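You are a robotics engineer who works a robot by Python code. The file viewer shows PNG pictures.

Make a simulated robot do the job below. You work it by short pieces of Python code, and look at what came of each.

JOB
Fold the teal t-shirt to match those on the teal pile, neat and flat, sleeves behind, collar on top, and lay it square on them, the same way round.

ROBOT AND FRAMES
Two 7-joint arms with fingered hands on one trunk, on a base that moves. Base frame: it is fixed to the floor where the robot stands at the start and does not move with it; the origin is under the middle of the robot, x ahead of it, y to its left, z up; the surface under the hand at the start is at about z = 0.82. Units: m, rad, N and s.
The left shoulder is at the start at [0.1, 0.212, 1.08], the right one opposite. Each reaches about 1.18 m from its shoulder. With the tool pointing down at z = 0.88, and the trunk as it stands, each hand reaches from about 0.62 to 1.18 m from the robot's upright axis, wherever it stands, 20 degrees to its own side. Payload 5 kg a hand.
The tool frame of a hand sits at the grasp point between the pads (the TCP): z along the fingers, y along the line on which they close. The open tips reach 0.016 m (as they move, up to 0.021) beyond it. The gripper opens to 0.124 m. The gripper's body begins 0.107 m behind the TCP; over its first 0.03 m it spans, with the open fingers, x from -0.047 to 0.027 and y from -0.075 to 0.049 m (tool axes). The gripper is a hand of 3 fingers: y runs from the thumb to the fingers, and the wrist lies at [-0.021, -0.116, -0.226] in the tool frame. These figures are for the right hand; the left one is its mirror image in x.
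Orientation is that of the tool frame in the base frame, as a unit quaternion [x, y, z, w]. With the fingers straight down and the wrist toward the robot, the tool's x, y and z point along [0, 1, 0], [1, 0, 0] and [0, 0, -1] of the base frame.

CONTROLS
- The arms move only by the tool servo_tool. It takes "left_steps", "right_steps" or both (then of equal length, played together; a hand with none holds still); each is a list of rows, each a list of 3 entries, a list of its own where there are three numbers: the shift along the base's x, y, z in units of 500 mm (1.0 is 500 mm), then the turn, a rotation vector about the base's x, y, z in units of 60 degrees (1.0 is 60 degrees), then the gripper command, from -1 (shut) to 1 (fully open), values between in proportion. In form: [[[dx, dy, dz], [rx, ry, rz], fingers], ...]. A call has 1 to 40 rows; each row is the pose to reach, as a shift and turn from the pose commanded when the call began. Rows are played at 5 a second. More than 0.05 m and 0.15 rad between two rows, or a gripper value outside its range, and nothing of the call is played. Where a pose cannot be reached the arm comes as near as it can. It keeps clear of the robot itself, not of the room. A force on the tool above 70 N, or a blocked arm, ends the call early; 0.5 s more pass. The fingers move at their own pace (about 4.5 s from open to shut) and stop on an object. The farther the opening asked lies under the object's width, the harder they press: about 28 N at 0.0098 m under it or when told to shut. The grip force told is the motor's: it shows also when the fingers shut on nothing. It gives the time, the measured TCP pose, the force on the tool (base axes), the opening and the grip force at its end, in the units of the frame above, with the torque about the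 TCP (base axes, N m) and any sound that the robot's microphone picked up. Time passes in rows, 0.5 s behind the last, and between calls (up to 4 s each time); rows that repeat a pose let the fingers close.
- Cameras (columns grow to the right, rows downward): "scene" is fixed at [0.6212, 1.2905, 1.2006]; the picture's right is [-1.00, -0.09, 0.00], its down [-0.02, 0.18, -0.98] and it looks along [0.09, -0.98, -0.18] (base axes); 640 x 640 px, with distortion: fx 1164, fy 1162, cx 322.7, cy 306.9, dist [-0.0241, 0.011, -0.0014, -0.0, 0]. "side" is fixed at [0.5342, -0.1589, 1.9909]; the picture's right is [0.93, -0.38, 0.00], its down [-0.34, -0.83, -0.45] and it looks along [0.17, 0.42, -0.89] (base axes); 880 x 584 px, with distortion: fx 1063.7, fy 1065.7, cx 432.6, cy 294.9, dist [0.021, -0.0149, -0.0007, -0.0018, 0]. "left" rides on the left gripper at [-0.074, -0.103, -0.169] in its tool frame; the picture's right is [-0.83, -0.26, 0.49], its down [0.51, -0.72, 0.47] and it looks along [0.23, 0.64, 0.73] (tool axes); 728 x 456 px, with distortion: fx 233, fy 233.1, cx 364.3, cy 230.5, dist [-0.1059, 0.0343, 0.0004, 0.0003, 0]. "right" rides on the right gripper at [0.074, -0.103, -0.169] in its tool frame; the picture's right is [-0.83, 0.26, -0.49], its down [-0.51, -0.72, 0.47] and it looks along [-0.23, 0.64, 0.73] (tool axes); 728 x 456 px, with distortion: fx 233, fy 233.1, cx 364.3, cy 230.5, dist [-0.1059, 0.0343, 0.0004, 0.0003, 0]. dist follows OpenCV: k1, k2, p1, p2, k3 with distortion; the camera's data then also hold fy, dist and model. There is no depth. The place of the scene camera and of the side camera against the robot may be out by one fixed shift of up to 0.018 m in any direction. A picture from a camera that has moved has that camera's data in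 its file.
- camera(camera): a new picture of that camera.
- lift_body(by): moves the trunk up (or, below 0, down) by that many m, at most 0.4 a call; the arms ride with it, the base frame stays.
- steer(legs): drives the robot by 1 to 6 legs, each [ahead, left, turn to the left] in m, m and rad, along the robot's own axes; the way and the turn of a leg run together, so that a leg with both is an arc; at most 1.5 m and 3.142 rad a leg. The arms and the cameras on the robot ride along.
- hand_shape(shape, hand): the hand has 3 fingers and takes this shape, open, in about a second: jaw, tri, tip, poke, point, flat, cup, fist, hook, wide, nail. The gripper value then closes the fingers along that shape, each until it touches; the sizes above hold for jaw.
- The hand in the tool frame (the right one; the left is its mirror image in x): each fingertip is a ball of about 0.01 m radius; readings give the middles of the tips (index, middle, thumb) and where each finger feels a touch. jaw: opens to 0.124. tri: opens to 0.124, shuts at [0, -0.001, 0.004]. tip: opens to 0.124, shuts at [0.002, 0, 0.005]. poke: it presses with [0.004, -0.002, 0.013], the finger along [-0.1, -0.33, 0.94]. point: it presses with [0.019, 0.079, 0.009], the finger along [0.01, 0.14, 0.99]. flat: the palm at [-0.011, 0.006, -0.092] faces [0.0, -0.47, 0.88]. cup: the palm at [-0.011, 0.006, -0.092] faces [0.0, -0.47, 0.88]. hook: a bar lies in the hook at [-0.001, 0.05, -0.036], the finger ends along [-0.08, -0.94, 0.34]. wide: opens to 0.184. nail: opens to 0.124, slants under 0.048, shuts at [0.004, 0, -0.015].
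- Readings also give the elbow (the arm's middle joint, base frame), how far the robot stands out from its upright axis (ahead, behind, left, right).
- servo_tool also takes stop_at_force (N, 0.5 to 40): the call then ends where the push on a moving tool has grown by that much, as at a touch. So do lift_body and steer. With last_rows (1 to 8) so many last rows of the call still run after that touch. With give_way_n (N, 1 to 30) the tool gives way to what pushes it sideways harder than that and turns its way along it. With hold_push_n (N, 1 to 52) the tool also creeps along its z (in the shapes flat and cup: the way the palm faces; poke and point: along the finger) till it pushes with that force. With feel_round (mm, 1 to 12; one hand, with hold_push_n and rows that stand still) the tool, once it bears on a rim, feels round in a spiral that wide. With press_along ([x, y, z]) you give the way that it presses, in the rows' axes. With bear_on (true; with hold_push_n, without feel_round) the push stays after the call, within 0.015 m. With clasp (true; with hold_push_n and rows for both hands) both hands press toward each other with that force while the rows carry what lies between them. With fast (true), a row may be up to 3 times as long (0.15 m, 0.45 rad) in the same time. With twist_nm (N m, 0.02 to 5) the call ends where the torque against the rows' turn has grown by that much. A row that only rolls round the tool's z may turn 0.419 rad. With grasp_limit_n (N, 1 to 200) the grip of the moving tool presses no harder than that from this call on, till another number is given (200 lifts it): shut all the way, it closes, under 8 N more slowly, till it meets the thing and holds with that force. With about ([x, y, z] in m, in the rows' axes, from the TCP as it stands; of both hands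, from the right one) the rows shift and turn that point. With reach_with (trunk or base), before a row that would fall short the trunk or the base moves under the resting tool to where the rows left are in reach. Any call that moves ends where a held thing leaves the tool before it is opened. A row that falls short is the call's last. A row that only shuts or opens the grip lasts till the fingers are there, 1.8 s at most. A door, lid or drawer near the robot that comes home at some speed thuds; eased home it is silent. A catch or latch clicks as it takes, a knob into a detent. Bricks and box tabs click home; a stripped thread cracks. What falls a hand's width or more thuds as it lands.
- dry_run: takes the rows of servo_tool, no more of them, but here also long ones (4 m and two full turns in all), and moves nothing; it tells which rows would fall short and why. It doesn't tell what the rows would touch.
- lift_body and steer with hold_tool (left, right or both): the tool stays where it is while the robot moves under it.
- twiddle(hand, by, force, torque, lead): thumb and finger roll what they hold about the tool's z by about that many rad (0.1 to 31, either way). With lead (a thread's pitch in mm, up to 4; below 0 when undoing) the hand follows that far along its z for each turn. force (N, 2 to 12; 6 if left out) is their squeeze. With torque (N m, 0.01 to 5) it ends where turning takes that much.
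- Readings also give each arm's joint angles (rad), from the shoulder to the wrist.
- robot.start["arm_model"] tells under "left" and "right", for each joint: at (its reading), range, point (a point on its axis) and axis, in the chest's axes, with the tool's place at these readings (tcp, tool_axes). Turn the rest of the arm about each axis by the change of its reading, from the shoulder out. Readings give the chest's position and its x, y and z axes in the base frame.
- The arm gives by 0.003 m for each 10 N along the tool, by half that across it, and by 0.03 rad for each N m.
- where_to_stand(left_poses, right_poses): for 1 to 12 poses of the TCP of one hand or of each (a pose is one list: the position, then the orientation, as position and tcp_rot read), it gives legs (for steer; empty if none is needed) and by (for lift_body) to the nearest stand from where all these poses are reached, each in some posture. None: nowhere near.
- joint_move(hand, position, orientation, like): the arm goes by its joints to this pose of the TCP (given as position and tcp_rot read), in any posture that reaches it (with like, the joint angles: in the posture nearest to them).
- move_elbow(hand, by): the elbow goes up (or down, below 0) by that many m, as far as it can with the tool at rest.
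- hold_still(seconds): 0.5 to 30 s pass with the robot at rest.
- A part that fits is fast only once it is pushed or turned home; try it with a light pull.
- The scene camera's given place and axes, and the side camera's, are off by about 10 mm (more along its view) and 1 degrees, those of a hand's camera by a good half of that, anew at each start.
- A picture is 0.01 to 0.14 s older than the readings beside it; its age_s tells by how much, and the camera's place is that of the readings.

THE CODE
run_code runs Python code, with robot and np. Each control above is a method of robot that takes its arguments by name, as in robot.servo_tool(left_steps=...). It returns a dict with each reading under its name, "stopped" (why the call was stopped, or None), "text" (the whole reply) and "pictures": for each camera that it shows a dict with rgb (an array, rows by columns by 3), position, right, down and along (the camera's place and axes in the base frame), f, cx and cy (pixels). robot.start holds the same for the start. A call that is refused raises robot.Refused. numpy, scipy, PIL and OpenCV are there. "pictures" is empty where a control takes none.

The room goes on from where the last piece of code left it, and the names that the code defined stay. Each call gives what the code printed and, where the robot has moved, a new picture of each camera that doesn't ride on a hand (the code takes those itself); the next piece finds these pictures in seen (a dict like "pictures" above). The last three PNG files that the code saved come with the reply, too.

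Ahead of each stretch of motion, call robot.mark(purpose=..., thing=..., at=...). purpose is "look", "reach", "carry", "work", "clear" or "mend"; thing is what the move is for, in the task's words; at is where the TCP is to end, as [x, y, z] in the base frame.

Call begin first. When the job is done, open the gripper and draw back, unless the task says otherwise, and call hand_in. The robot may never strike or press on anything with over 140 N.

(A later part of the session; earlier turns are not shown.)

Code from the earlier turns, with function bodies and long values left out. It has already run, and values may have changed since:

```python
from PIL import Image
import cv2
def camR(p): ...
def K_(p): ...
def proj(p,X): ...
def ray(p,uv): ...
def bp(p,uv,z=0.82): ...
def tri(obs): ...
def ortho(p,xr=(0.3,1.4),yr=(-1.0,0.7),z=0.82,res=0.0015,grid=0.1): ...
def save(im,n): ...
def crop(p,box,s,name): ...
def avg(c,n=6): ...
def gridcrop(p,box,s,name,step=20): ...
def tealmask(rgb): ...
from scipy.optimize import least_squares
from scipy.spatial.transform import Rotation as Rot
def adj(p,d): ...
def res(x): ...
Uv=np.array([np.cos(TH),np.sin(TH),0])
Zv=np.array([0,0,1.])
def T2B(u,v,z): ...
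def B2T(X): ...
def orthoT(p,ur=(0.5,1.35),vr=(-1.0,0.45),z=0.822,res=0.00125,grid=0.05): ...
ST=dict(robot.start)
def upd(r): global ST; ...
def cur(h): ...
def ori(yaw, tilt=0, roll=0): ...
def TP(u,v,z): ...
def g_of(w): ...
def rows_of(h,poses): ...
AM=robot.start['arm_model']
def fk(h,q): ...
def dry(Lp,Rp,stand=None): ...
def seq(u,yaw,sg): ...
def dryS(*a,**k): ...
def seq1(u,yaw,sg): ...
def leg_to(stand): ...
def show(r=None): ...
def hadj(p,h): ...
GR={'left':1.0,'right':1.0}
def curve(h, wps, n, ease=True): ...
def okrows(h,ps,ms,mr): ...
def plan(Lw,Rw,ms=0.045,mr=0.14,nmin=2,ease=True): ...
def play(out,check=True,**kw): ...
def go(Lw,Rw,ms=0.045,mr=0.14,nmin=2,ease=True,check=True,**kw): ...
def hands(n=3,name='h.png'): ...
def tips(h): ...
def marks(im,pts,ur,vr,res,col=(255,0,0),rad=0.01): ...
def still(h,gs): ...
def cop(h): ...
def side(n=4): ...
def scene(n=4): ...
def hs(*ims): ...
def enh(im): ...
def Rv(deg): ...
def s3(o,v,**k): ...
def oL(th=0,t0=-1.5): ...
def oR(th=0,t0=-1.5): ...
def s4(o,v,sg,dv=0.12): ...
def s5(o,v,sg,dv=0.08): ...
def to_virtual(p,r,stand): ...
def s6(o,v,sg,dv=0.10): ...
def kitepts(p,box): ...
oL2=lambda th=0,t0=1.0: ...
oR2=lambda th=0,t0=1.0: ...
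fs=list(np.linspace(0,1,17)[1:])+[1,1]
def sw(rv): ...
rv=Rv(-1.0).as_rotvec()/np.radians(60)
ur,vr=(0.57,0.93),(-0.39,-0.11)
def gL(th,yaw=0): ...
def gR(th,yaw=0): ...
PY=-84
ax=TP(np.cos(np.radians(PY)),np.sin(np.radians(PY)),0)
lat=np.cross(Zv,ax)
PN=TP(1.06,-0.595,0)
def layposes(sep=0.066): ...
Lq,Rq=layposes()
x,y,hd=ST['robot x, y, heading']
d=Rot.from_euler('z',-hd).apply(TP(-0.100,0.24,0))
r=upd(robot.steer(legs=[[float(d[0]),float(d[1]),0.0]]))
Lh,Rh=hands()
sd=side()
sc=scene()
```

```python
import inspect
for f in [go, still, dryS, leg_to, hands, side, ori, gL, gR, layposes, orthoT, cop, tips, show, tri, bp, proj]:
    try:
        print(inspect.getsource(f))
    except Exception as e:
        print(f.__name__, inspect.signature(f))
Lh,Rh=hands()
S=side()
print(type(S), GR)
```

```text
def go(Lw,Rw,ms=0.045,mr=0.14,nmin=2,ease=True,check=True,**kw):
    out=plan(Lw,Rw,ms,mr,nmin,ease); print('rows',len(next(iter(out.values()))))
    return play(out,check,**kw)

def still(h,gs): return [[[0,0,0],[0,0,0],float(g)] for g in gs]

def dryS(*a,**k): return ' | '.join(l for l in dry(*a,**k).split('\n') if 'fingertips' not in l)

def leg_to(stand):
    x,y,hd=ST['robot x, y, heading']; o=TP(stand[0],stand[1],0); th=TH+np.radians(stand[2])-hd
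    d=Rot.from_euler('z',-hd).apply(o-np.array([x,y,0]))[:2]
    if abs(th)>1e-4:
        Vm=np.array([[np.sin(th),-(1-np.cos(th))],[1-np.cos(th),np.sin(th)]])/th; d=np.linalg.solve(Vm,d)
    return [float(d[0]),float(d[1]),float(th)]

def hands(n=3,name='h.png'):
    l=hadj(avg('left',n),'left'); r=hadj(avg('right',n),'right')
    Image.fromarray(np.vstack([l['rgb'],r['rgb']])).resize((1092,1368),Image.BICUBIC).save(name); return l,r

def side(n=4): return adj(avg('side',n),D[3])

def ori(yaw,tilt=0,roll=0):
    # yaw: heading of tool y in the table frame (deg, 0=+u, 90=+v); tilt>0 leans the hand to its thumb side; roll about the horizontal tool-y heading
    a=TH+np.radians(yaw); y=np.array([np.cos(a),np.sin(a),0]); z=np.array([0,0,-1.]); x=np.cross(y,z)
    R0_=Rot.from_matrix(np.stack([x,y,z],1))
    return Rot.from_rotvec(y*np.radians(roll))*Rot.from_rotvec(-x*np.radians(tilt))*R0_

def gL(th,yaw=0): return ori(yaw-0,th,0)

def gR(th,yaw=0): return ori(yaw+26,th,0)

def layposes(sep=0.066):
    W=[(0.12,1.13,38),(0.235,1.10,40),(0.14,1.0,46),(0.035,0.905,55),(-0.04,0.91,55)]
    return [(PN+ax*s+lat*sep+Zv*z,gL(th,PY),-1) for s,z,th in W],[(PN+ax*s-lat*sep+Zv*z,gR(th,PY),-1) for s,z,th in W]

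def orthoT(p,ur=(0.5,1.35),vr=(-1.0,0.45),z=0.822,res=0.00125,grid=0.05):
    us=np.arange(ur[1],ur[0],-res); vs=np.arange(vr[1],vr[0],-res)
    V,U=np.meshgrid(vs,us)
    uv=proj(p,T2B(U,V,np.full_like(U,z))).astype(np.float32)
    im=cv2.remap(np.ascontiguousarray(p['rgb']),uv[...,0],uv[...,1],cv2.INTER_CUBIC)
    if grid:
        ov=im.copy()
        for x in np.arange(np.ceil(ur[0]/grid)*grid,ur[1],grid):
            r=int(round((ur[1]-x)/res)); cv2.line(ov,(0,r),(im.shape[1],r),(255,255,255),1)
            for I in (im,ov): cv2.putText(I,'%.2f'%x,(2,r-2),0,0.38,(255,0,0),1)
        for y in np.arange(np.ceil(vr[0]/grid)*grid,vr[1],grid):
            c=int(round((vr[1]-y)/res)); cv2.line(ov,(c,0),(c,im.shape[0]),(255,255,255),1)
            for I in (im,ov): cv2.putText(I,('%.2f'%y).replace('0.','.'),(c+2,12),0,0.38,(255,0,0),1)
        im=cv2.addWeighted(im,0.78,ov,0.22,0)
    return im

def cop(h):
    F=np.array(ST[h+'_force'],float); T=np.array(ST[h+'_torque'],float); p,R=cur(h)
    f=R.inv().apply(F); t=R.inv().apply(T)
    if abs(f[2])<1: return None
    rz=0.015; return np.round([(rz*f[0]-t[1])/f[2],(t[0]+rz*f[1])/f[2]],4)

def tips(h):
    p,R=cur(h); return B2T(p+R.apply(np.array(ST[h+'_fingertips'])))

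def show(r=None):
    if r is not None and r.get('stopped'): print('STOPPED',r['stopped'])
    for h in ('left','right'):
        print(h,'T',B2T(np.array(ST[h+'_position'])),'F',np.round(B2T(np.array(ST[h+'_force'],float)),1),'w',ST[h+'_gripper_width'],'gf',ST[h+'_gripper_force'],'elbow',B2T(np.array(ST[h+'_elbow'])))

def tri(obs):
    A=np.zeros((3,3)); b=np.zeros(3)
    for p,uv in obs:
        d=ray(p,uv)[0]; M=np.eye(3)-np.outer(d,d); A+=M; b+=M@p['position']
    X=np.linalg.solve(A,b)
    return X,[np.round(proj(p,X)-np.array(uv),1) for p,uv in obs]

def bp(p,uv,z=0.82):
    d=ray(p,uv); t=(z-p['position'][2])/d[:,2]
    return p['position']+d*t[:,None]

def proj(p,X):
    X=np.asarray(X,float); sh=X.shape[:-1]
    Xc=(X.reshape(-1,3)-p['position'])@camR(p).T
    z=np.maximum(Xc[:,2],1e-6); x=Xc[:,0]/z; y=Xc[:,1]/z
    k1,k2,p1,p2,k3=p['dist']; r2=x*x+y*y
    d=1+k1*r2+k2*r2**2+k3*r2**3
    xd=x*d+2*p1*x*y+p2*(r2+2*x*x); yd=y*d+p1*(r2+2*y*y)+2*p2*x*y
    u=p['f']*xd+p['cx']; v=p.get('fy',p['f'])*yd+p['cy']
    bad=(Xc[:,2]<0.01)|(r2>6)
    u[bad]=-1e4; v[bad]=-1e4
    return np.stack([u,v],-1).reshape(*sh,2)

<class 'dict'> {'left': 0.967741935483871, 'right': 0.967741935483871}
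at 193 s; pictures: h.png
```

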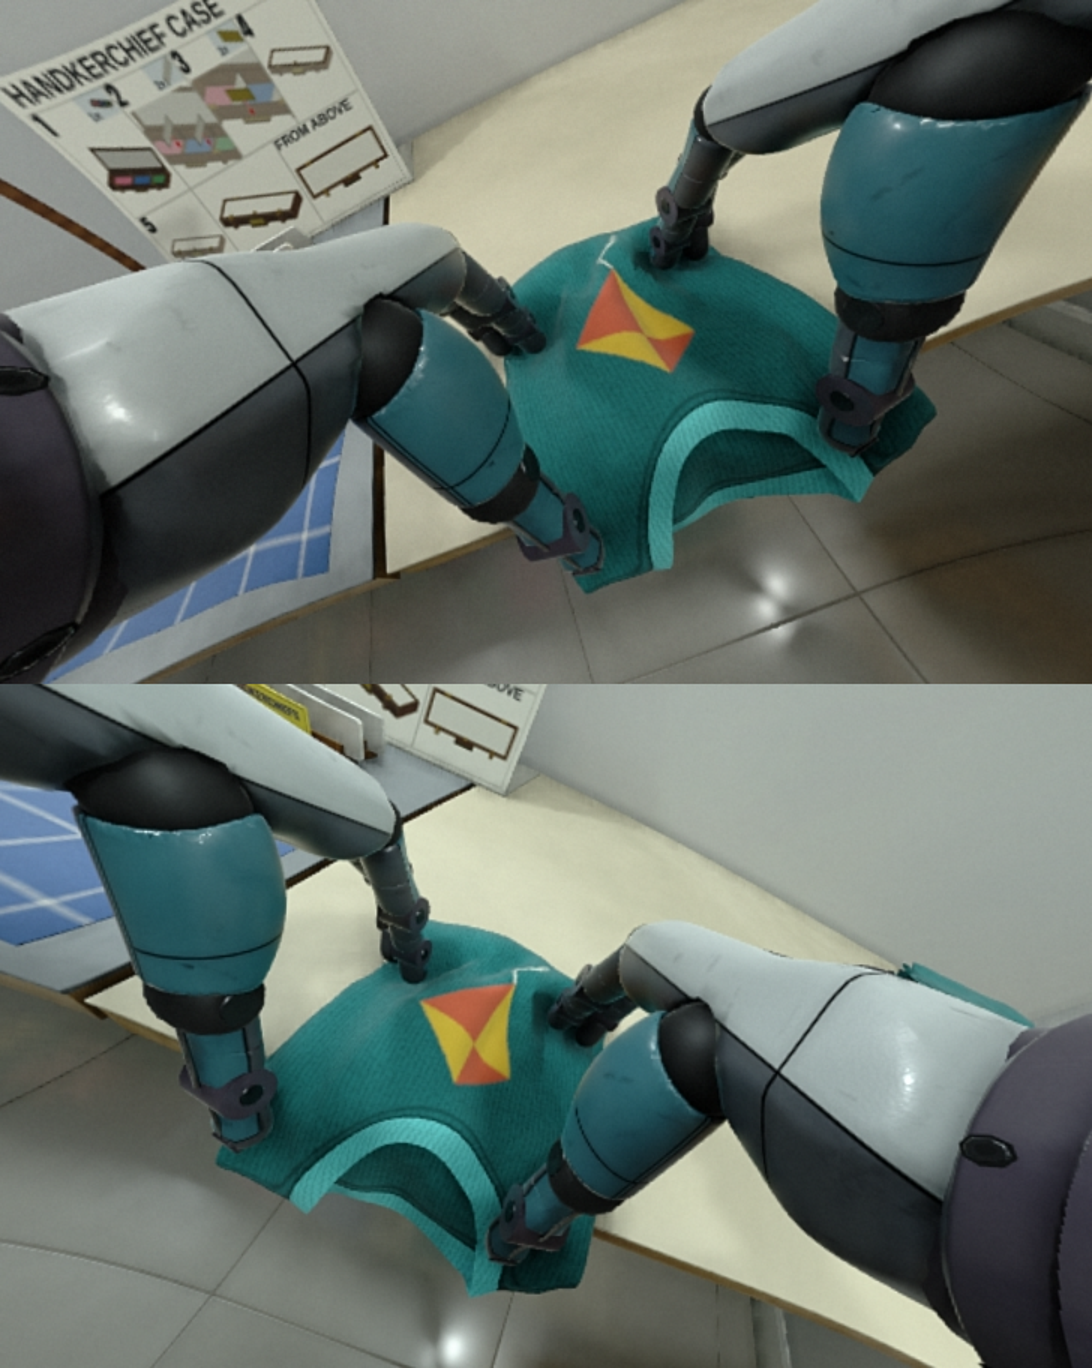

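```python
Sc=scene()
Image.fromarray(S['rgb']).save('s.png')
Image.fromarray(Sc['rgb']).resize((1280,1280),Image.BICUBIC).save('c.png')
show()
print(tips('left'),tips('right'))
```

```text
left T [0.6425 0.0391 0.8526] F [0.  0.3 1.8] w 0.1156 gf 0.1 elbow [0.5921 0.5346 1.163 ]
right T [ 0.6441 -0.0799  0.8471] F [ 0.  -0.4  3.9] w 0.1163 gf 0.0 elbow [ 0.2218 -0.3912  1.27  ]
[[0.7026 0.0272 0.8471]
 [0.7135 0.051  0.8452]
 [0.5701 0.0412 0.851 ]] [[ 0.7137 -0.0676  0.8464]
 [ 0.7156 -0.0922  0.8403]
 [ 0.5725 -0.08    0.8429]]
at 193 s; pictures: s.png, c.png
```

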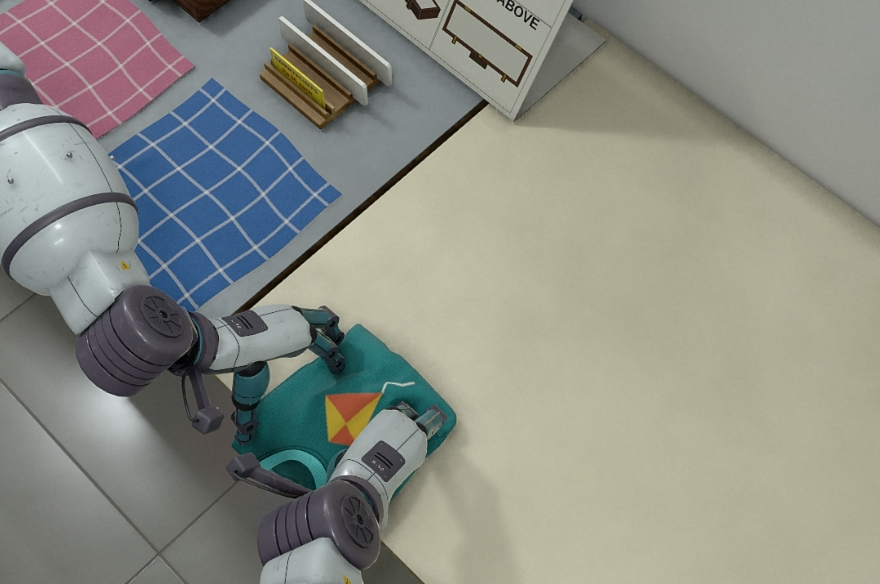

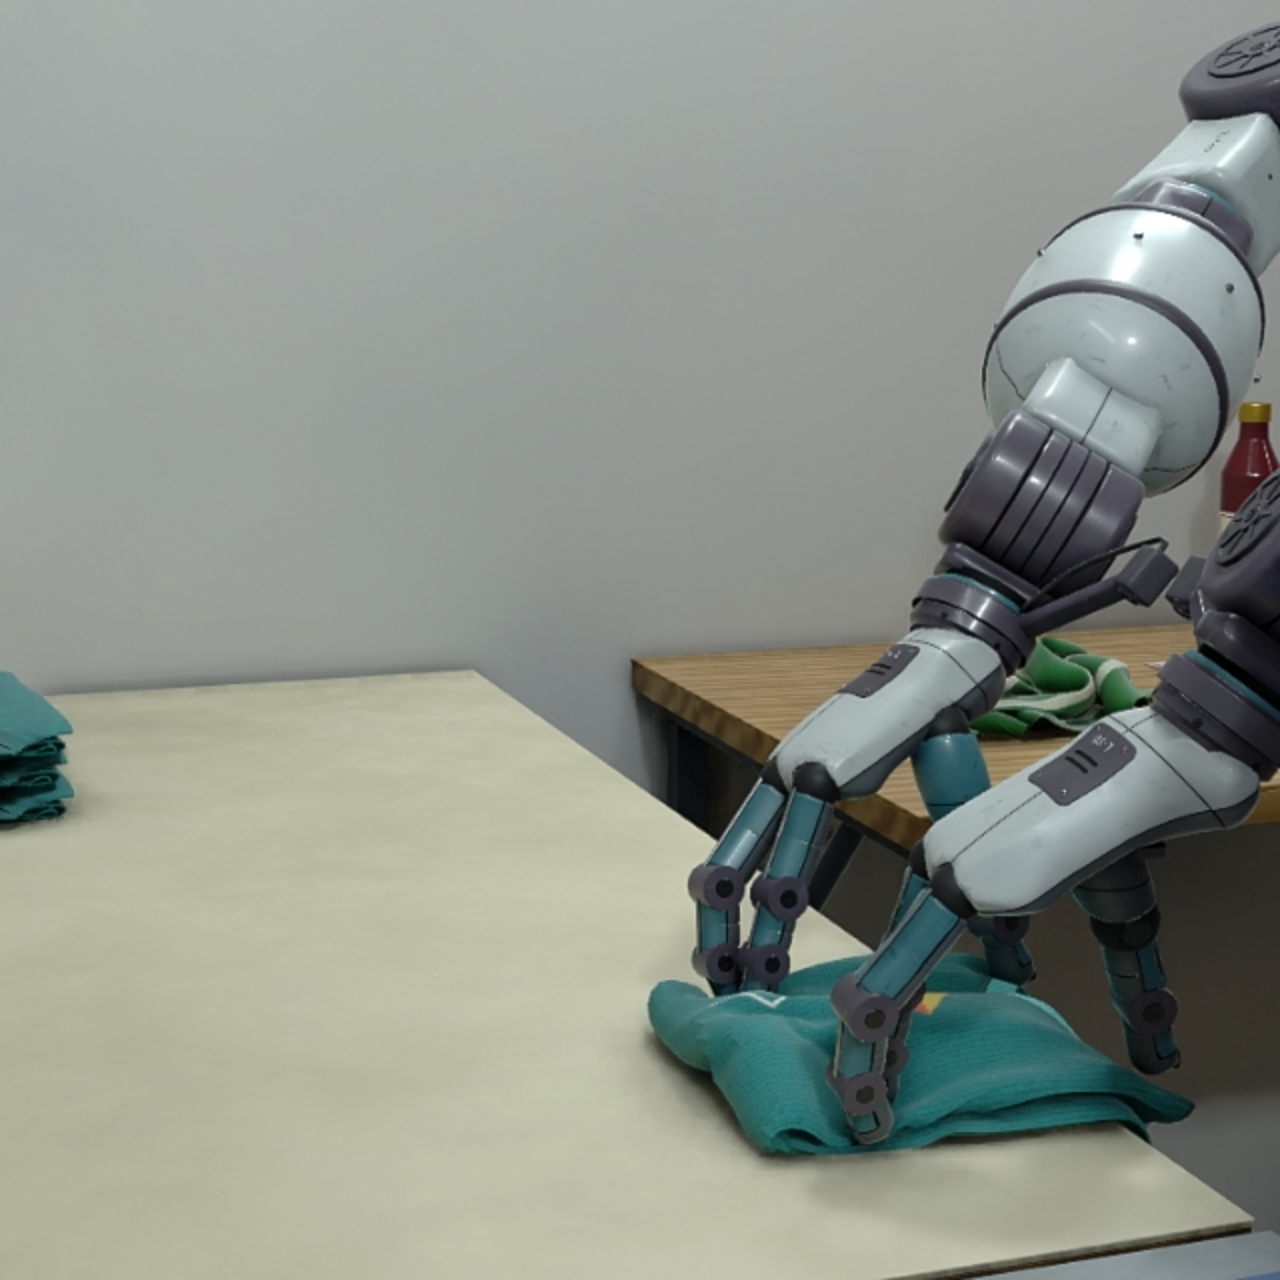

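```python
Sc=scene(8)
im=Image.fromarray(Sc['rgb']).crop((300,440,640,640)).resize((1360,800),Image.BICUBIC)
a=np.asarray(im).astype(float)/255
a=(np.clip(a*1.5,0,1)**0.8*255).astype(np.uint8)
for v in (0.068,):
    for u in np.arange(0.52,0.78,0.02):
        for z in (0.80,0.822,0.84,0.86):
            q=proj(Sc,TP(u,v,z)); cv2.circle(a,(int((q[0]-300)*4),int((q[1]-440)*4)),2,(255,0,0) if z==0.822 else (255,255,0),-1)
        q=proj(Sc,TP(u,v,0.79)); cv2.putText(a,'%.2f'%u,(int((q[0]-300)*4)-15,int((q[1]-440)*4)),0,0.4,(255,0,0),1)
save(a,'c.png')
```

```text
at 193 s; pictures: c.png
```

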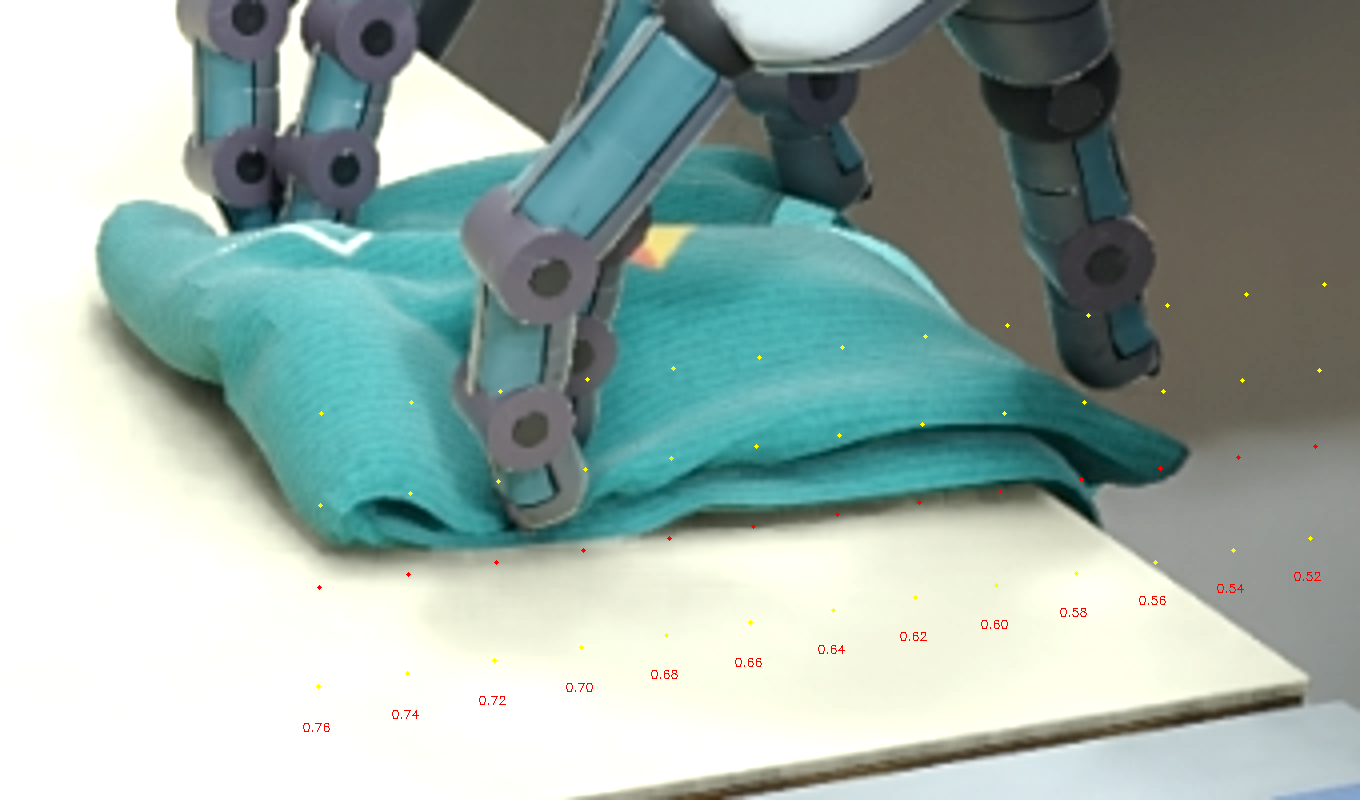

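```python
vL,vR=0.040,-0.086
for th in (60,70,80,90,100):
    Lp=[(TP(0.60,vL,0.90),gL(25),0),(TP(0.52,vL,0.86),gL(50),0),(TP(0.52,vL,0.81),gL(th),0),(TP(0.578,vL,0.80),gL(th),0),(TP(0.575,vL,0.835),gL(th),0)]
    Rp=[(TP(0.60,vR,0.90),gR(25),0),(TP(0.52,vR,0.86),gR(50),0),(TP(0.52,vR,0.81),gR(th),0),(TP(0.578,vR,0.80),gR(th),0),(TP(0.575,vR,0.835),gR(th),0)]
    print(th,dryS(Lp,Rp)[:600]); print()
print({k:ST[k] for k in ST if 'joint' in k or 'chest' in k or 'stands' in k})
for h in ('left','right'):
    m=robot.start['arm_model'][h]
    print(h, m.keys() if isinstance(m,dict) else type(m))
    try:
        print([j['range'] for j in m['joints']])
    except Exception as e: print(m)
```

```text
60 every row is in reach

70 every row is in reach

80 every row is in reach

90 every row is in reach

100 every row is in reach

{'left_joint angles': [1.52, 0.536, -1.721, 1.965, 0.463, -1.396, 1.944], 'right_joint angles': [1.772, 0.906, -2.004, 1.887, 0.731, -0.557, 1.211], 'stands out': [0.77, 0.26, 0.51, 0.66], 'chest position': [-0.043, 0.2552, 1.3292], 'chest axes': [[0.9422, 0.1234, -0.3116], [-0.1298, 0.9915, 0.0], [0.309, 0.0404, 0.9502]], "left joints allow a turn about the tool's z of": [6.283, -1.396], "right joints allow a turn about the tool's z of": [2.443, -0.349]}
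left dict_keys(['at', 'range', 'point', 'axis', 'slides', 'tcp', 'tool_axes'])
{'at': [1.78687, 1.39644, -0.4105, 2.07712, 1.47515, -1.72857, 0.57439], 'range': [[-1.15192, 2.96706], [-0.40143, 2.56563], [-2.56563, 2.56563], [0.03491, 2.51327], [-2.86234, 2.86234], [-2.00713, 2.00713], [-3.00197, 3.00197]], 'point': [[0.02, 0.1279, 0.0], [0.02, 0.2117, 0.0], [0.0443, 0.3531, 0.0053], [0.1078, 0.6804, 0.053], [0.1279, 0.6341, 0.1898], [0.1525, 0.4725, 0.4417], [0.2053, 0.4728, 0.4264]], 'axis': [[0.0, -1.0, 0.0], [-0.2143, 0.0, 0.9768], [-0.1695, -0.9848, -0.0372], [0.9675, -0.1591, -0.1963], [-0.0817, 0.5381, -0.8389], [-0.1456, -0.8391, -0.5241], [-0.9609, -0.0062, 0.2769]], 'slides': [False, False, False, False, False, False, False], 'tcp': [0.3806, 0.4527, 0.3309], 'tool_axes': [[-0.0057, 1.0, 0.0024], [0.7994, 0.0031, 0.6008], [0.6008, 0.0054, -0.7994]]}
right dict_keys(['at', 'range', 'point', 'axis', 'slides', 'tcp', 'tool_axes'])
{'at': [2.53527, 0.7189, -1.3734, 2.12162, 1.35717, -1.68023, 1.36869], 'range': [[-1.15192, 2.96706], [-0.40143, 2.56563], [-2.56563, 2.56563], [0.03491, 2.51327], [-2.86234, 2.86234], [-2.00713, 2.00713], [-3.00197, 3.00197]], 'point': [[0.02, -0.128, 0.0], [0.02, -0.2117, 0.0], [0.0815, -0.3062, 0.0887], [0.2326, -0.5003, 0.3189], [0.2428, -0.369, 0.3815], [0.2283, -0.0767, 0.4487], [0.2811, -0.0767, 0.4331]], 'axis': [[0.0, -1.0, 0.0], [0.8217, 0.0, -0.5699], [0.4289, -0.6585, 0.6184], [-0.8794, -0.1476, 0.4527], [-0.0482, 0.9735, 0.2237], [0.2766, -0.2022, 0.9395], [0.9593, 0.0002, -0.2824]], 'slides': [False, False, False, False, False, False, False], 'tcp': [0.4557, -0.0552, 0.3367], 'tool_axes': [[0.0002, 1.0, 0.0014], [0.8028, -0.001, 0.5962], [0.5962, 0.001, -0.8028]]}
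at 193 s; pictures: scene, side
```

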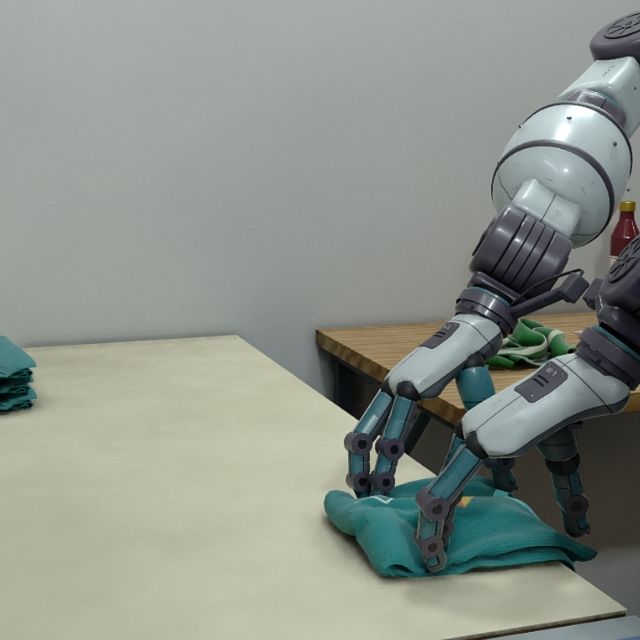

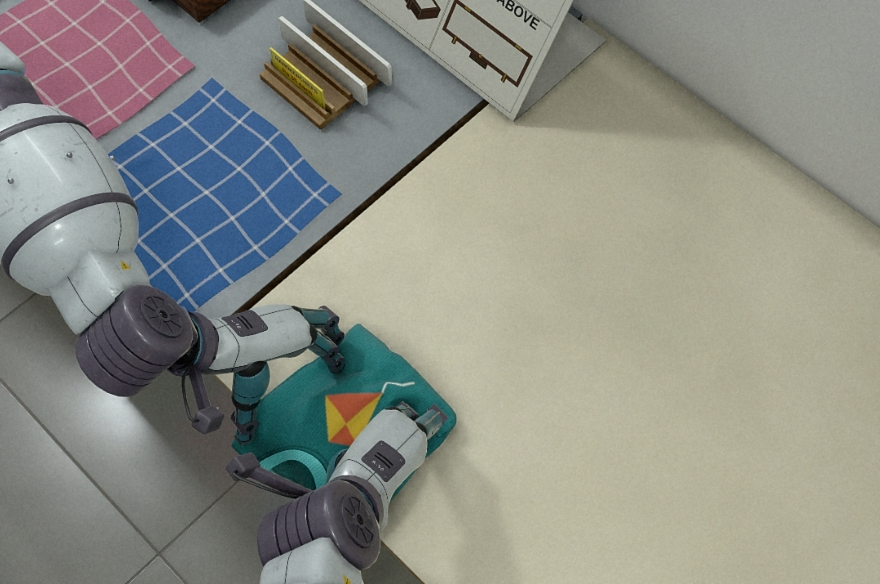

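```python
vL,vR=0.040,-0.086
pL,rL=cur('left'); pR,rR=cur('right')
g=g_of(0.10)
Lw=[(0.2,pL+Zv*0.035-Uv*0.005,rL,GR['left']),(0.6,TP(0.56,vL,0.905),gL(27),g_of(0.11)),(1,TP(0.505,vL,0.845),gL(62),g)]
Rw=[(0.2,pR+Zv*0.04-Uv*0.005,rR,GR['right']),(0.6,TP(0.56,vR,0.905),gR(27),g_of(0.11)),(1,TP(0.505,vR,0.845),gR(62),g)]
robot.mark(purpose='reach',thing='teal t-shirt',at=list(map(float,TP(0.505,vR,0.845))))
r=go(Lw,Rw)
Lh,Rh=hands()
print(tips('left'),tips('right'))
```

```text
rows 14
NOT PLAYED left hand would fall short: row 11, 12, 13, 14 (row 11: joint 3, 6 at its end (1 is at the shoulder); short by 0.012 m and 0.087 rad; another posture of the arm reaches the last pose; with reach_with the robot looks for a place from which the rows are in reach)
left fingertips at the last pose, as now bent (base frame): [[0.477, 0.252, 0.892], [0.472, 0.276, 0.904], [0.414, 0.233, 0.78]]
right fingertips at the last pose, as now bent (base frame): [[0.512, 0.165, 0.905], [0.531, 0.151, 0.905], [0.475, 0.108, 0.781]]
[[0.7026 0.0272 0.8471]
 [0.7135 0.051  0.8452]
 [0.5701 0.0412 0.851 ]] [[ 0.7137 -0.0676  0.8464]
 [ 0.7156 -0.0922  0.8403]
 [ 0.5725 -0.08    0.8429]]
at 193 s; pictures: scene, side, h.png
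```

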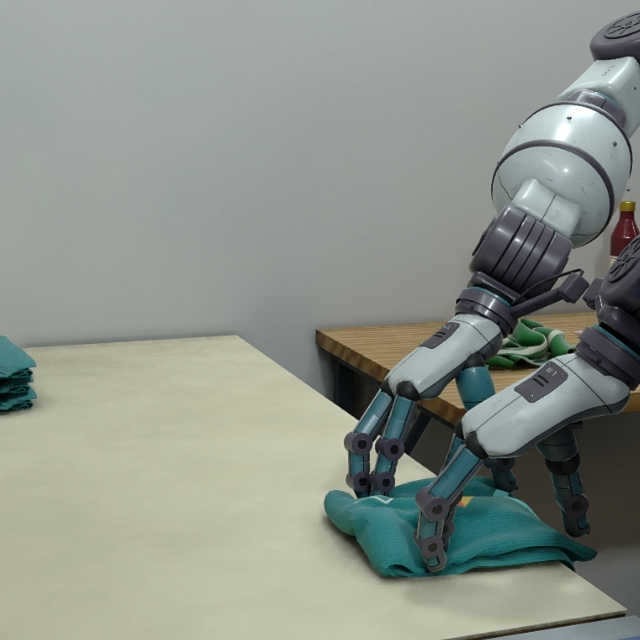

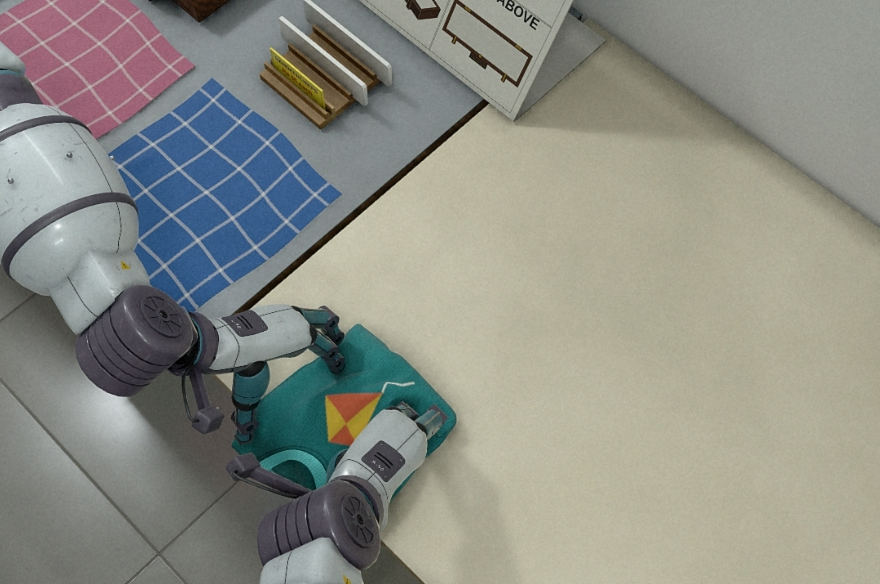

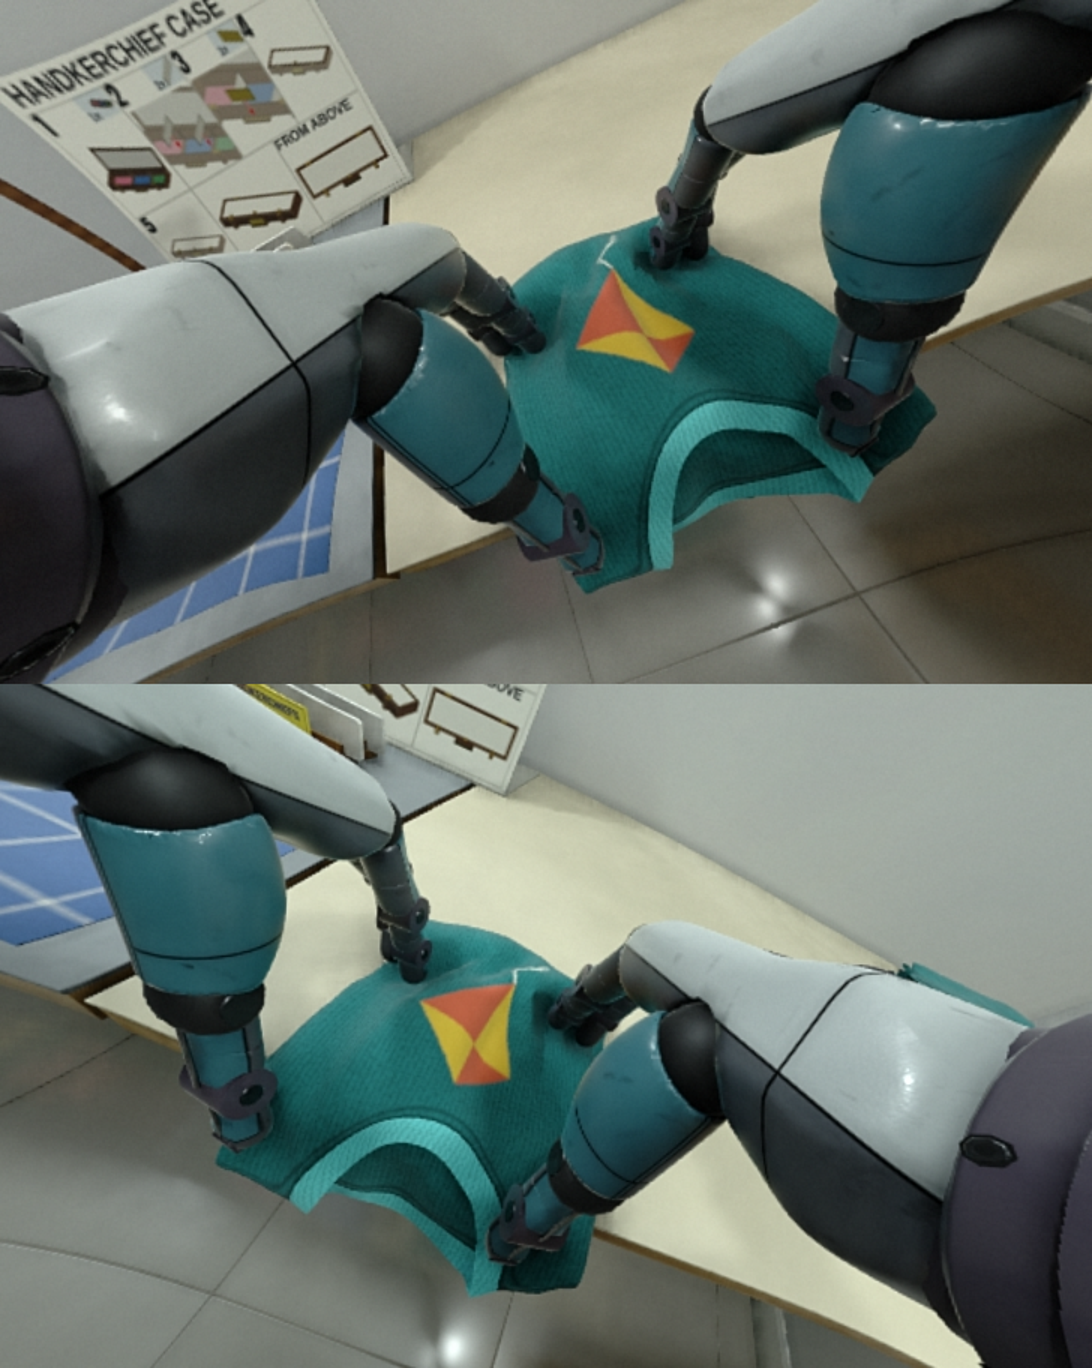

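```python
CP=np.array(ST['chest position']); CA=np.array(ST['chest axes']).T
def fkB(h,q,CP=CP,CA=CA):
    p,R,pts=fk(h,q); return CA@p+CP, CA@R, pts@CA.T+CP
for h in ('left','right'):
    p,R,pts=fkB(h,np.array(ST[h+'_joint angles'])); print(B2T(p),B2T(pts[3]),B2T(pts[5]))
RG=np.array(AM['left']['range'])
def family(h,p,r,q0=None,CP=CP,CA=CA,js=np.arange(-2.8,2.81,0.2),j=2):
    q0=np.array(ST[h+'_joint angles']) if q0 is None else q0
    out=[]
    for sgn in (1,-1):
        q=q0.copy()
        vals=js[js>=q0[j]] if sgn>0 else js[js<q0[j]][::-1]
        for x in vals:
            def f(y):
                qq=np.insert(y,j,x); P,R,_=fkB(h,qq,CP,CA)
                return np.r_[P-p,0.3*Rot.from_matrix(R@r.as_matrix().T).as_rotvec()]
            s=least_squares(f,np.delete(q,j))
            if s.cost<1e-7:
                q=np.insert(s.x,j,x); out.append((q.copy(),fkB(h,q,CP,CA)[2]))
    return sorted(out,key=lambda o:o[0][j])
for h,p,r in (('left',TP(0.505,vL,0.845),gL(62)),('left',TP(0.575,vL,0.81),gL(85)),('right',TP(0.575,vR,0.81),gR(85))):
    print(h)
    for q,pts in family(h,p,r):
        ok=np.all((q>RG[:,0])&(q<RG[:,1]))
        print(np.round(q,2),ok,'elbow',np.round(B2T(pts[3]),2),'wrist',np.round(B2T(pts[5]),2))
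```

```text
se elbow [0.43 0.46 0.94] wrist [0.25 0.06 0.85]
[ 0.77  0.29 -1.6   1.83 -1.28 -1.88  1.57] True elbow [0.37 0.49 0.9 ] wrist [0.25 0.06 0.85]
[ 0.58  0.28 -1.4   1.83 -1.42 -1.7   1.52] True elbow [0.3  0.5  0.87] wrist [0.25 0.06 0.85]
[ 0.4   0.23 -1.2   1.83 -1.56 -1.5   1.51] True elbow [0.22 0.5  0.85] wrist [0.25 0.06 0.85]
[ 0.23  0.14 -1.    1.83 -1.71 -1.29  1.52] True elbow [0.13 0.49 0.85] wrist [0.25 0.06 0.85]
[ 0.05  0.   -0.8   1.83 -1.9  -1.06  1.58] True elbow [0.04 0.45 0.85] wrist [0.25 0.06 0.85]
[-0.11 -0.19 -0.6   1.83 -2.18 -0.82  1.73] True elbow [-0.04  0.39  0.89] wrist [0.25 0.06 0.85]
[-0.25 -0.44 -0.4   1.83 -2.66 -0.62  2.08] False elbow [-0.11  0.3   0.95] wrist [0.25 0.06 0.85]
[-0.36 -0.73 -0.2   1.83 -3.38 -0.58  2.66] False elbow [-0.13  0.19  1.03] wrist [0.25 0.06 0.85]
[-0.4  -1.    0.    1.83 -3.92 -0.72  3.08] False elbow [-0.11  0.1   1.1 ] wrist [0.25 0.06 0.85]
[-0.36 -1.19  0.2   1.83 -4.19 -0.88  3.26] False elbow [-0.07  0.05  1.16] wrist [0.25 0.06 0.85]
[-0.25 -1.3   0.4   1.83 -4.32 -1.    3.33] False elbow [-0.03  0.02  1.19] wrist [0.25 0.06 0.85]
[-0.11 -1.36  0.6   1.83 -4.39 -1.07  3.36] False elbow [-0.01  0.01  1.2 ] wrist [0.25 0.06 0.85]
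[ 0.05 -1.4   0.8   1.83 -4.43 -1.12  3.38] False elbow [0.01 0.   1.21] wrist [0.25 0.06 0.85]
[ 0.23 -1.42  1.    1.83 -4.46 -1.15  3.39] False elbow [ 0.02 -0.    1.22] wrist [0.25 0.06 0.85]
[ 0.4  -1.43  1.2   1.83 -4.49 -1.18  3.4 ] False elbow [ 0.03 -0.01  1.23] wrist [0.25 0.06 0.85]
[ 0.58 -1.44  1.4   1.83 -4.51 -1.21  3.4 ] False elbow [ 0.04 -0.01  1.23] wrist [0.25 0.06 0.85]
[ 0.77 -1.44  1.6   1.83 -4.53 -1.23  3.41] False elbow [ 0.05 -0.01  1.24] wrist [0.25 0.06 0.85]
[ 0.95 -1.44  1.8   1.83 -4.55 -1.26  3.41] False elbow [ 0.06 -0.02  1.24] wrist [0.25 0.06 0.85]
[ 1.13 -1.43  2.    1.83 -4.57 -1.29  3.42] False elbow [ 0.07 -0.02  1.24] wrist [0.25 0.06 0.85]
[ 1.3  -1.42  2.2   1.83 -4.59 -1.32  3.42] False elbow [ 0.08 -0.02  1.25] wrist [0.25 0.06 0.85]
[ 1.47 -1.39  2.4   1.83 -4.62 -1.36  3.42] False elbow [ 0.1  -0.03  1.25] wrist [0.25 0.06 0.85]
[ 1.63 -1.35  2.6   1.83 -4.66 -1.41  3.43] False elbow [ 0.12 -0.03  1.26] wrist [0.25 0.06 0.85]
[ 1.77 -1.27  2.8   1.83 -4.72 -1.5   3.43] False elbow [ 0.15 -0.03  1.27] wrist [0.25 0.06 0.85]
left
[ 1.48 -0.28 -2.8   1.42  0.16 -2.52  2.7 ] False elbow [0.49 0.19 1.11] wrist [0.34 0.06 0.71]
[ 1.4  -0.13 -2.6   1.42 -0.3  -2.51  2.38] False elbow [0.51 0.25 1.08] wrist [0.34 0.06 0.71]
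[ 1.3   0.01 -2.4   1.42 -0.69 -2.42  2.13] False elbow [0.51 0.31 1.04] wrist [0.34 0.06 0.71]
[ 1.19  0.11 -2.2   1.42 -0.98 -2.3   1.97] False elbow [0.49 0.37 1.  ] wrist [0.34 0.06 0.71]
[ 1.06  0.18 -2.    1.42 -1.21 -2.16  1.88] False elbow [0.46 0.41 0.96] wrist [0.34 0.06 0.71]
[ 0.93  0.23 -1.8   1.42 -1.4  -2.02  1.84] False elbow [0.42 0.44 0.93] wrist [0.34 0.06 0.71]
[ 0.79  0.24 -1.6   1.42 -1.56 -1.87  1.82] True elbow [0.38 0.46 0.9 ] wrist [0.34 0.06 0.71]
[ 0.65  0.23 -1.4   1.42 -1.72 -1.73  1.83] True elbow [0.32 0.47 0.88] wrist [0.34 0.06 0.71]
[ 0.52  0.2  -1.2   1.42 -1.88 -1.58  1.87] True elbow [0.27 0.47 0.86] wrist [0.34 0.06 0.71]
[ 0.39  0.13 -1.    1.42 -2.05 -1.44  1.92] True elbow [0.21 0.46 0.85] wrist [0.34 0.06 0.71]
[ 0.27  0.04 -0.8   1.42 -2.25 -1.3   2.02] True elbow [0.15 0.44 0.84] wrist [0.34 0.06 0.71]
[ 0.17 -0.09 -0.6   1.42 -2.48 -1.18  2.15] True elbow [0.09 0.4  0.85] wrist [0.34 0.06 0.71]
[ 0.08 -0.23 -0.4   1.42 -2.76 -1.09  2.32] True elbow [0.04 0.35 0.87] wrist [0.34 0.06 0.71]
[ 0.03 -0.4  -0.2   1.42 -3.06 -1.05  2.53] False elbow [0.   0.29 0.89] wrist [0.34 0.06 0.71]
[ 0.01 -0.57  0.    1.42 -3.36 -1.06  2.74] False elbow [-0.01  0.23  0.93] wrist [0.34 0.06 0.71]
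[ 0.03 -0.72  0.2   1.42 -3.62 -1.12  2.91] False elbow [-0.01  0.17  0.96] wrist [0.34 0.06 0.71]
[ 0.09 -0.84  0.4   1.42 -3.83 -1.19  3.04] False elbow [0.   0.13 0.99] wrist [0.34 0.06 0.71]
[ 0.17 -0.94  0.6   1.42 -3.99 -1.27  3.13] False elbow [0.02 0.09 1.02] wrist [0.34 0.06 0.71]
[ 0.27 -1.01  0.8   1.42 -4.11 -1.35  3.19] False elbow [0.04 0.07 1.04] wrist [0.34 0.06 0.71]
[ 0.39 -1.05  1.    1.42 -4.21 -1.42  3.23] False elbow [0.07 0.05 1.06] wrist [0.34 0.06 0.71]
[ 0.52 -1.09  1.2   1.42 -4.3  -1.49  3.27] False elbow [0.09 0.04 1.08] wrist [0.34 0.06 0.71]
[ 0.65 -1.1   1.4   1.42 -4.37 -1.55  3.29] False elbow [0.11 0.03 1.09] wrist [0.34 0.06 0.71]
[ 0.79 -1.11  1.6   1.42 -4.45 -1.62  3.31] False elbow [0.13 0.02 1.1 ] wrist [0.34 0.06 0.71]
[ 0.93 -1.1   1.8   1.42 -4.52 -1.68  3.33] False elbow [0.16 0.01 1.11] wrist [0.34 0.06 0.71]
[ 1.06 -1.08  2.    1.42 -4.59 -1.75  3.34] False elbow [0.18 0.01 1.13] wrist [0.34 0.06 0.71]
[ 1.19 -1.04  2.2   1.42 -4.68 -1.83  3.35] False elbow [0.21 0.01 1.14] wrist [0.34 0.06 0.71]
[ 1.3  -0.99  2.4   1.42 -4.77 -1.92  3.34] False elbow [0.25 0.01 1.14] wrist [0.34 0.06 0.71]
[ 1.4  -0.91  2.6   1.42 -4.89 -2.02  3.33] False elbow [0.29 0.02 1.15] wrist [0.34 0.06 0.71]
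[ 1.48 -0.81  2.8   1.42 -5.05 -2.14  3.29] False elbow [0.33 0.04 1.16] wrist [0.34 0.06 0.71]
right
[ 1.55  0.49 -2.8   1.42  1.74  1.99 -0.2 ] False elbow [ 0.33 -0.28  1.15] wrist [ 0.37 -0.21  0.71]
[ 1.49  0.61 -2.6   1.42  1.58  1.85 -0.21] False elbow [ 0.29 -0.31  1.14] wrist [ 0.37 -0.21  0.71]
[ 1.4   0.7  -2.4   1.42  1.44  1.72 -0.21] True elbow [ 0.25 -0.33  1.12] wrist [ 0.37 -0.21  0.71]
[ 1.29  0.77 -2.2   1.42  1.32  1.62 -0.19] True elbow [ 0.21 -0.34  1.1 ] wrist [ 0.37 -0.21  0.71]
[ 1.18  0.82 -2.    1.42  1.21  1.52 -0.16] True elbow [ 0.17 -0.35  1.08] wrist [ 0.37 -0.21  0.71]
[ 1.05  0.85 -1.8   1.42  1.1   1.43 -0.12] True elbow [ 0.14 -0.34  1.06] wrist [ 0.37 -0.21  0.71]
[ 0.93  0.86 -1.6   1.42  1.    1.35 -0.07] True elbow [ 0.11 -0.34  1.04] wrist [ 0.37 -0.21  0.71]
[ 0.8   0.85 -1.4   1.42  0.89  1.28 -0.02] True elbow [ 0.08 -0.33  1.02] wrist [ 0.37 -0.21  0.71]
[ 0.68  0.83 -1.2   1.42  0.76  1.21  0.05] True elbow [ 0.05 -0.31  1.  ] wrist [ 0.37 -0.21  0.71]
[ 0.56  0.79 -1.    1.42  0.62  1.15  0.13] True elbow [ 0.03 -0.29  0.98] wrist [ 0.37 -0.21  0.71]
[ 0.45  0.73 -0.8   1.42  0.46  1.09  0.23] True elbow [ 0.01 -0.27  0.96] wrist [ 0.37 -0.21  0.71]
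[ 0.35  0.64 -0.6   1.42  0.27  1.05  0.36] True elbow [-0.01 -0.23  0.93] wrist [ 0.37 -0.21  0.71]
[ 0.28  0.53 -0.4   1.42  0.03  1.03  0.52] True elbow [-0.03 -0.18  0.9 ] wrist [ 0.37 -0.21  0.71]
[ 0.23  0.39 -0.2   1.42 -0.23  1.05  0.7 ] True elbow [-0.03 -0.13  0.88] wrist [ 0.37 -0.21  0.71]
[ 0.22  0.24  0.    1.42 -0.5   1.1   0.88] True elbow [-0.02 -0.06  0.86] wrist [ 0.37 -0.21  0.71]
[ 0.23  0.08  0.2   1.42 -0.75  1.21  1.03] True elbow [0.01 0.   0.85] wrist [ 0.37 -0.21  0.71]
[ 0.28 -0.08  0.4   1.42 -0.97  1.34  1.15] True elbow [0.04 0.06 0.84] wrist [ 0.37 -0.21  0.71]
[ 0.35 -0.21  0.6   1.42 -1.17  1.48  1.23] True elbow [0.09 0.1  0.85] wrist [ 0.37 -0.21  0.71]
[ 0.45 -0.32  0.8   1.42 -1.33  1.62  1.28] True elbow [0.14 0.14 0.87] wrist [ 0.37 -0.21  0.71]
[ 0.56 -0.4   1.    1.42 -1.48  1.76  1.3 ] True elbow [0.19 0.16 0.89] wrist [ 0.37 -0.21  0.71]
[ 0.68 -0.45  1.2   1.42 -1.63  1.89  1.3 ] False elbow [0.24 0.16 0.91] wrist [ 0.37 -0.21  0.71]
[ 0.8  -0.48  1.4   1.42 -1.77  2.02  1.29] False elbow [0.28 0.16 0.94] wrist [ 0.37 -0.21  0.71]
[ 0.93 -0.49  1.6   1.42 -1.92  2.13  1.25] False elbow [0.32 0.15 0.96] wrist [ 0.37 -0.21  0.71]
[ 1.05 -0.48  1.8   1.42 -2.09  2.24  1.19] False elbow [0.36 0.14 0.99] wrist [ 0.37 -0.21  0.71]
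[ 1.18 -0.44  2.    1.42 -2.29  2.35  1.09] False elbow [0.39 0.11 1.02] wrist [ 0.37 -0.21  0.71]
[ 1.29 -0.38  2.2   1.42 -2.54  2.43  0.94] False elbow [0.42 0.08 1.05] wrist [ 0.37 -0.21  0.71]
[ 1.4  -0.29  2.4   1.42 -2.86  2.5   0.74] False elbow [0.44 0.03 1.08] wrist [ 0.37 -0.21  0.71]
[ 1.49 -0.17  2.6   1.42 -3.24  2.51  0.48] False elbow [ 0.45 -0.02  1.11] wrist [ 0.37 -0.21  0.71]
[ 1.55 -0.03  2.8   1.42 -3.63  2.46  0.21] False elbow [ 0.45 -0.08  1.13] wrist [ 0.37 -0.21  0.71]
at 193 s; pictures: none, as the robot has not moved
```

```python
def tryp(Lw,Rw,**k):
    out=plan(Lw,Rw,k.get('ms',0.045),k.get('mr',0.14),k.get('nmin',2),True)
    kw={h+'_steps':rows_of(h,ps) for h,ps in out.items()}
    t=robot.dry_run(**kw)['text']
    return len(next(iter(out.values()))),' | '.join(l for l in t.split('\n') if 'fingertips' not in l)[:260]
for ue,the,um,thm,yw,nm in [(0.52,62,0.57,27,0,2),(0.52,62,0.57,27,0,24),(0.52,62,0.60,35,0,2),(0.52,70,0.60,45,0,2),(0.52,62,0.56,15,0,2),(0.52,62,0.57,27,-10,2),(0.51,62,0.57,27,-15,2),(0.53,50,0.58,25,0,2)]:
    Lw=[(0.2,pL+Zv*0.035-Uv*0.005,rL,GR['left']),(0.6,TP(um,vL,0.905),gL(thm,yw),g_of(0.11)),(1,TP(ue,vL,0.845),gL(the,yw),g)]
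    print(ue,the,um,thm,yw,nm,tryp(Lw,None,nmin=nm))
```

```text
0.52 62 0.57 27 0 2 (13, 'left hand would fall short: row 10, 11, 12, 13 (row 10: joint 3, 6 at its end (1 is at the shoulder); short by 0.006 m and 0.052 rad; another posture of the arm reaches the last pose; with reach_with the robot looks for a place from which the rows are in reach')
0.52 62 0.57 27 0 24 (24, 'left hand would fall short: row 19, 20, 21, 22, 23, 24 (row 19: joint 3, 6 at its end (1 is at the shoulder); short by 0.012 m and 0.087 rad; another posture of the arm reaches the last pose; with reach_with the robot looks for a place from which the rows are ')
0.52 62 0.6 35 0 2 (14, 'left hand would fall short: row 11, 12, 13, 14 (row 11: joint 3, 6 at its end (1 is at the shoulder); short by 0.023 m and 0.105 rad; another posture of the arm reaches the last pose; with reach_with the robot looks for a place from which the rows are in reach')
0.52 70 0.6 45 0 2 (18, 'every row is in reach')
0.52 62 0.56 15 0 2 (18, 'left hand would fall short: row 15, 16, 17, 18 (row 15: joint 3, 6 at its end (1 is at the shoulder); short by 0.013 m and 0.122 rad; another posture of the arm reaches the last pose; with reach_with the robot looks for a place from which the rows are in reach')
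0.52 62 0.57 27 -10 2 (13, 'every row is in reach')
0.51 62 0.57 27 -15 2 (13, 'every row is in reach')
0.53 50 0.58 25 0 2 (11, 'left hand would fall short: row 10, 11 (row 10: joint 3, 6 at its end (1 is at the shoulder); short by 0.023 m and 0.105 rad; another posture of the arm reaches the last pose; with reach_with the robot looks for a place from which the rows are in reach)')
at 193 s; pictures: scene, side
```

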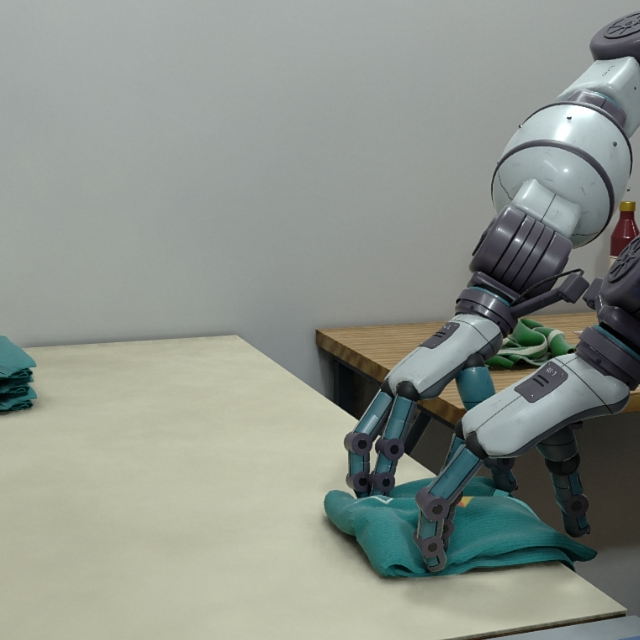

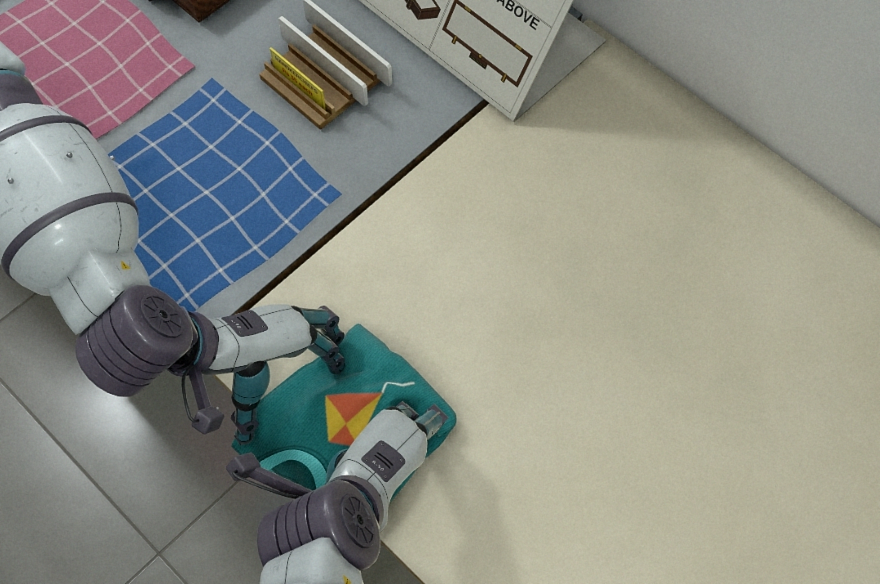

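```python
Lw=[(0.17,pL+Zv*0.035-Uv*0.003,rL,GR['left']),(0.62,TP(0.595,vL,0.922),gL(42,-8),g_of(0.11)),(1,TP(0.515,vL,0.84),gL(70,-3),g)]
Rw=[(0.17,pR+Zv*0.04-Uv*0.003,rR,GR['right']),(0.62,TP(0.595,vR,0.922),gR(42),g_of(0.11)),(1,TP(0.515,vR,0.84),gR(70),g)]
robot.mark(purpose='reach',thing='teal t-shirt',at=list(map(float,TP(0.515,vR,0.84))))
r=go(Lw,Rw,mr=0.148)
Lh,Rh=hands()
print(tips('left'),tips('right'))
print(ST['left_joint angles'],ST['right_joint angles'])
```

```text
rows 15
left T [0.5153 0.04   0.8394] F [-0.3  0.8  0.8] w 0.099 gf 0.1 elbow [0.4288 0.4661 0.9349]
right T [ 0.5148 -0.0864  0.8394] F [0.3 0.1 0.8] w 0.0994 gf 0.0 elbow [-0.1197 -0.0863  0.8839]
[[0.5397 0.0309 0.8943]
 [0.5409 0.0543 0.893 ]
 [0.4969 0.0415 0.7806]] [[ 0.5334 -0.0687  0.8945]
 [ 0.5442 -0.0897  0.895 ]
 [ 0.4991 -0.0934  0.7823]]
[0.93, 0.284, -1.815, 1.745, -1.26, -2.0, 1.681] [0.016, 0.349, 0.045, 1.773, -0.709, 0.813, 1.136]
at 198 s; pictures: scene, side, h.png
```

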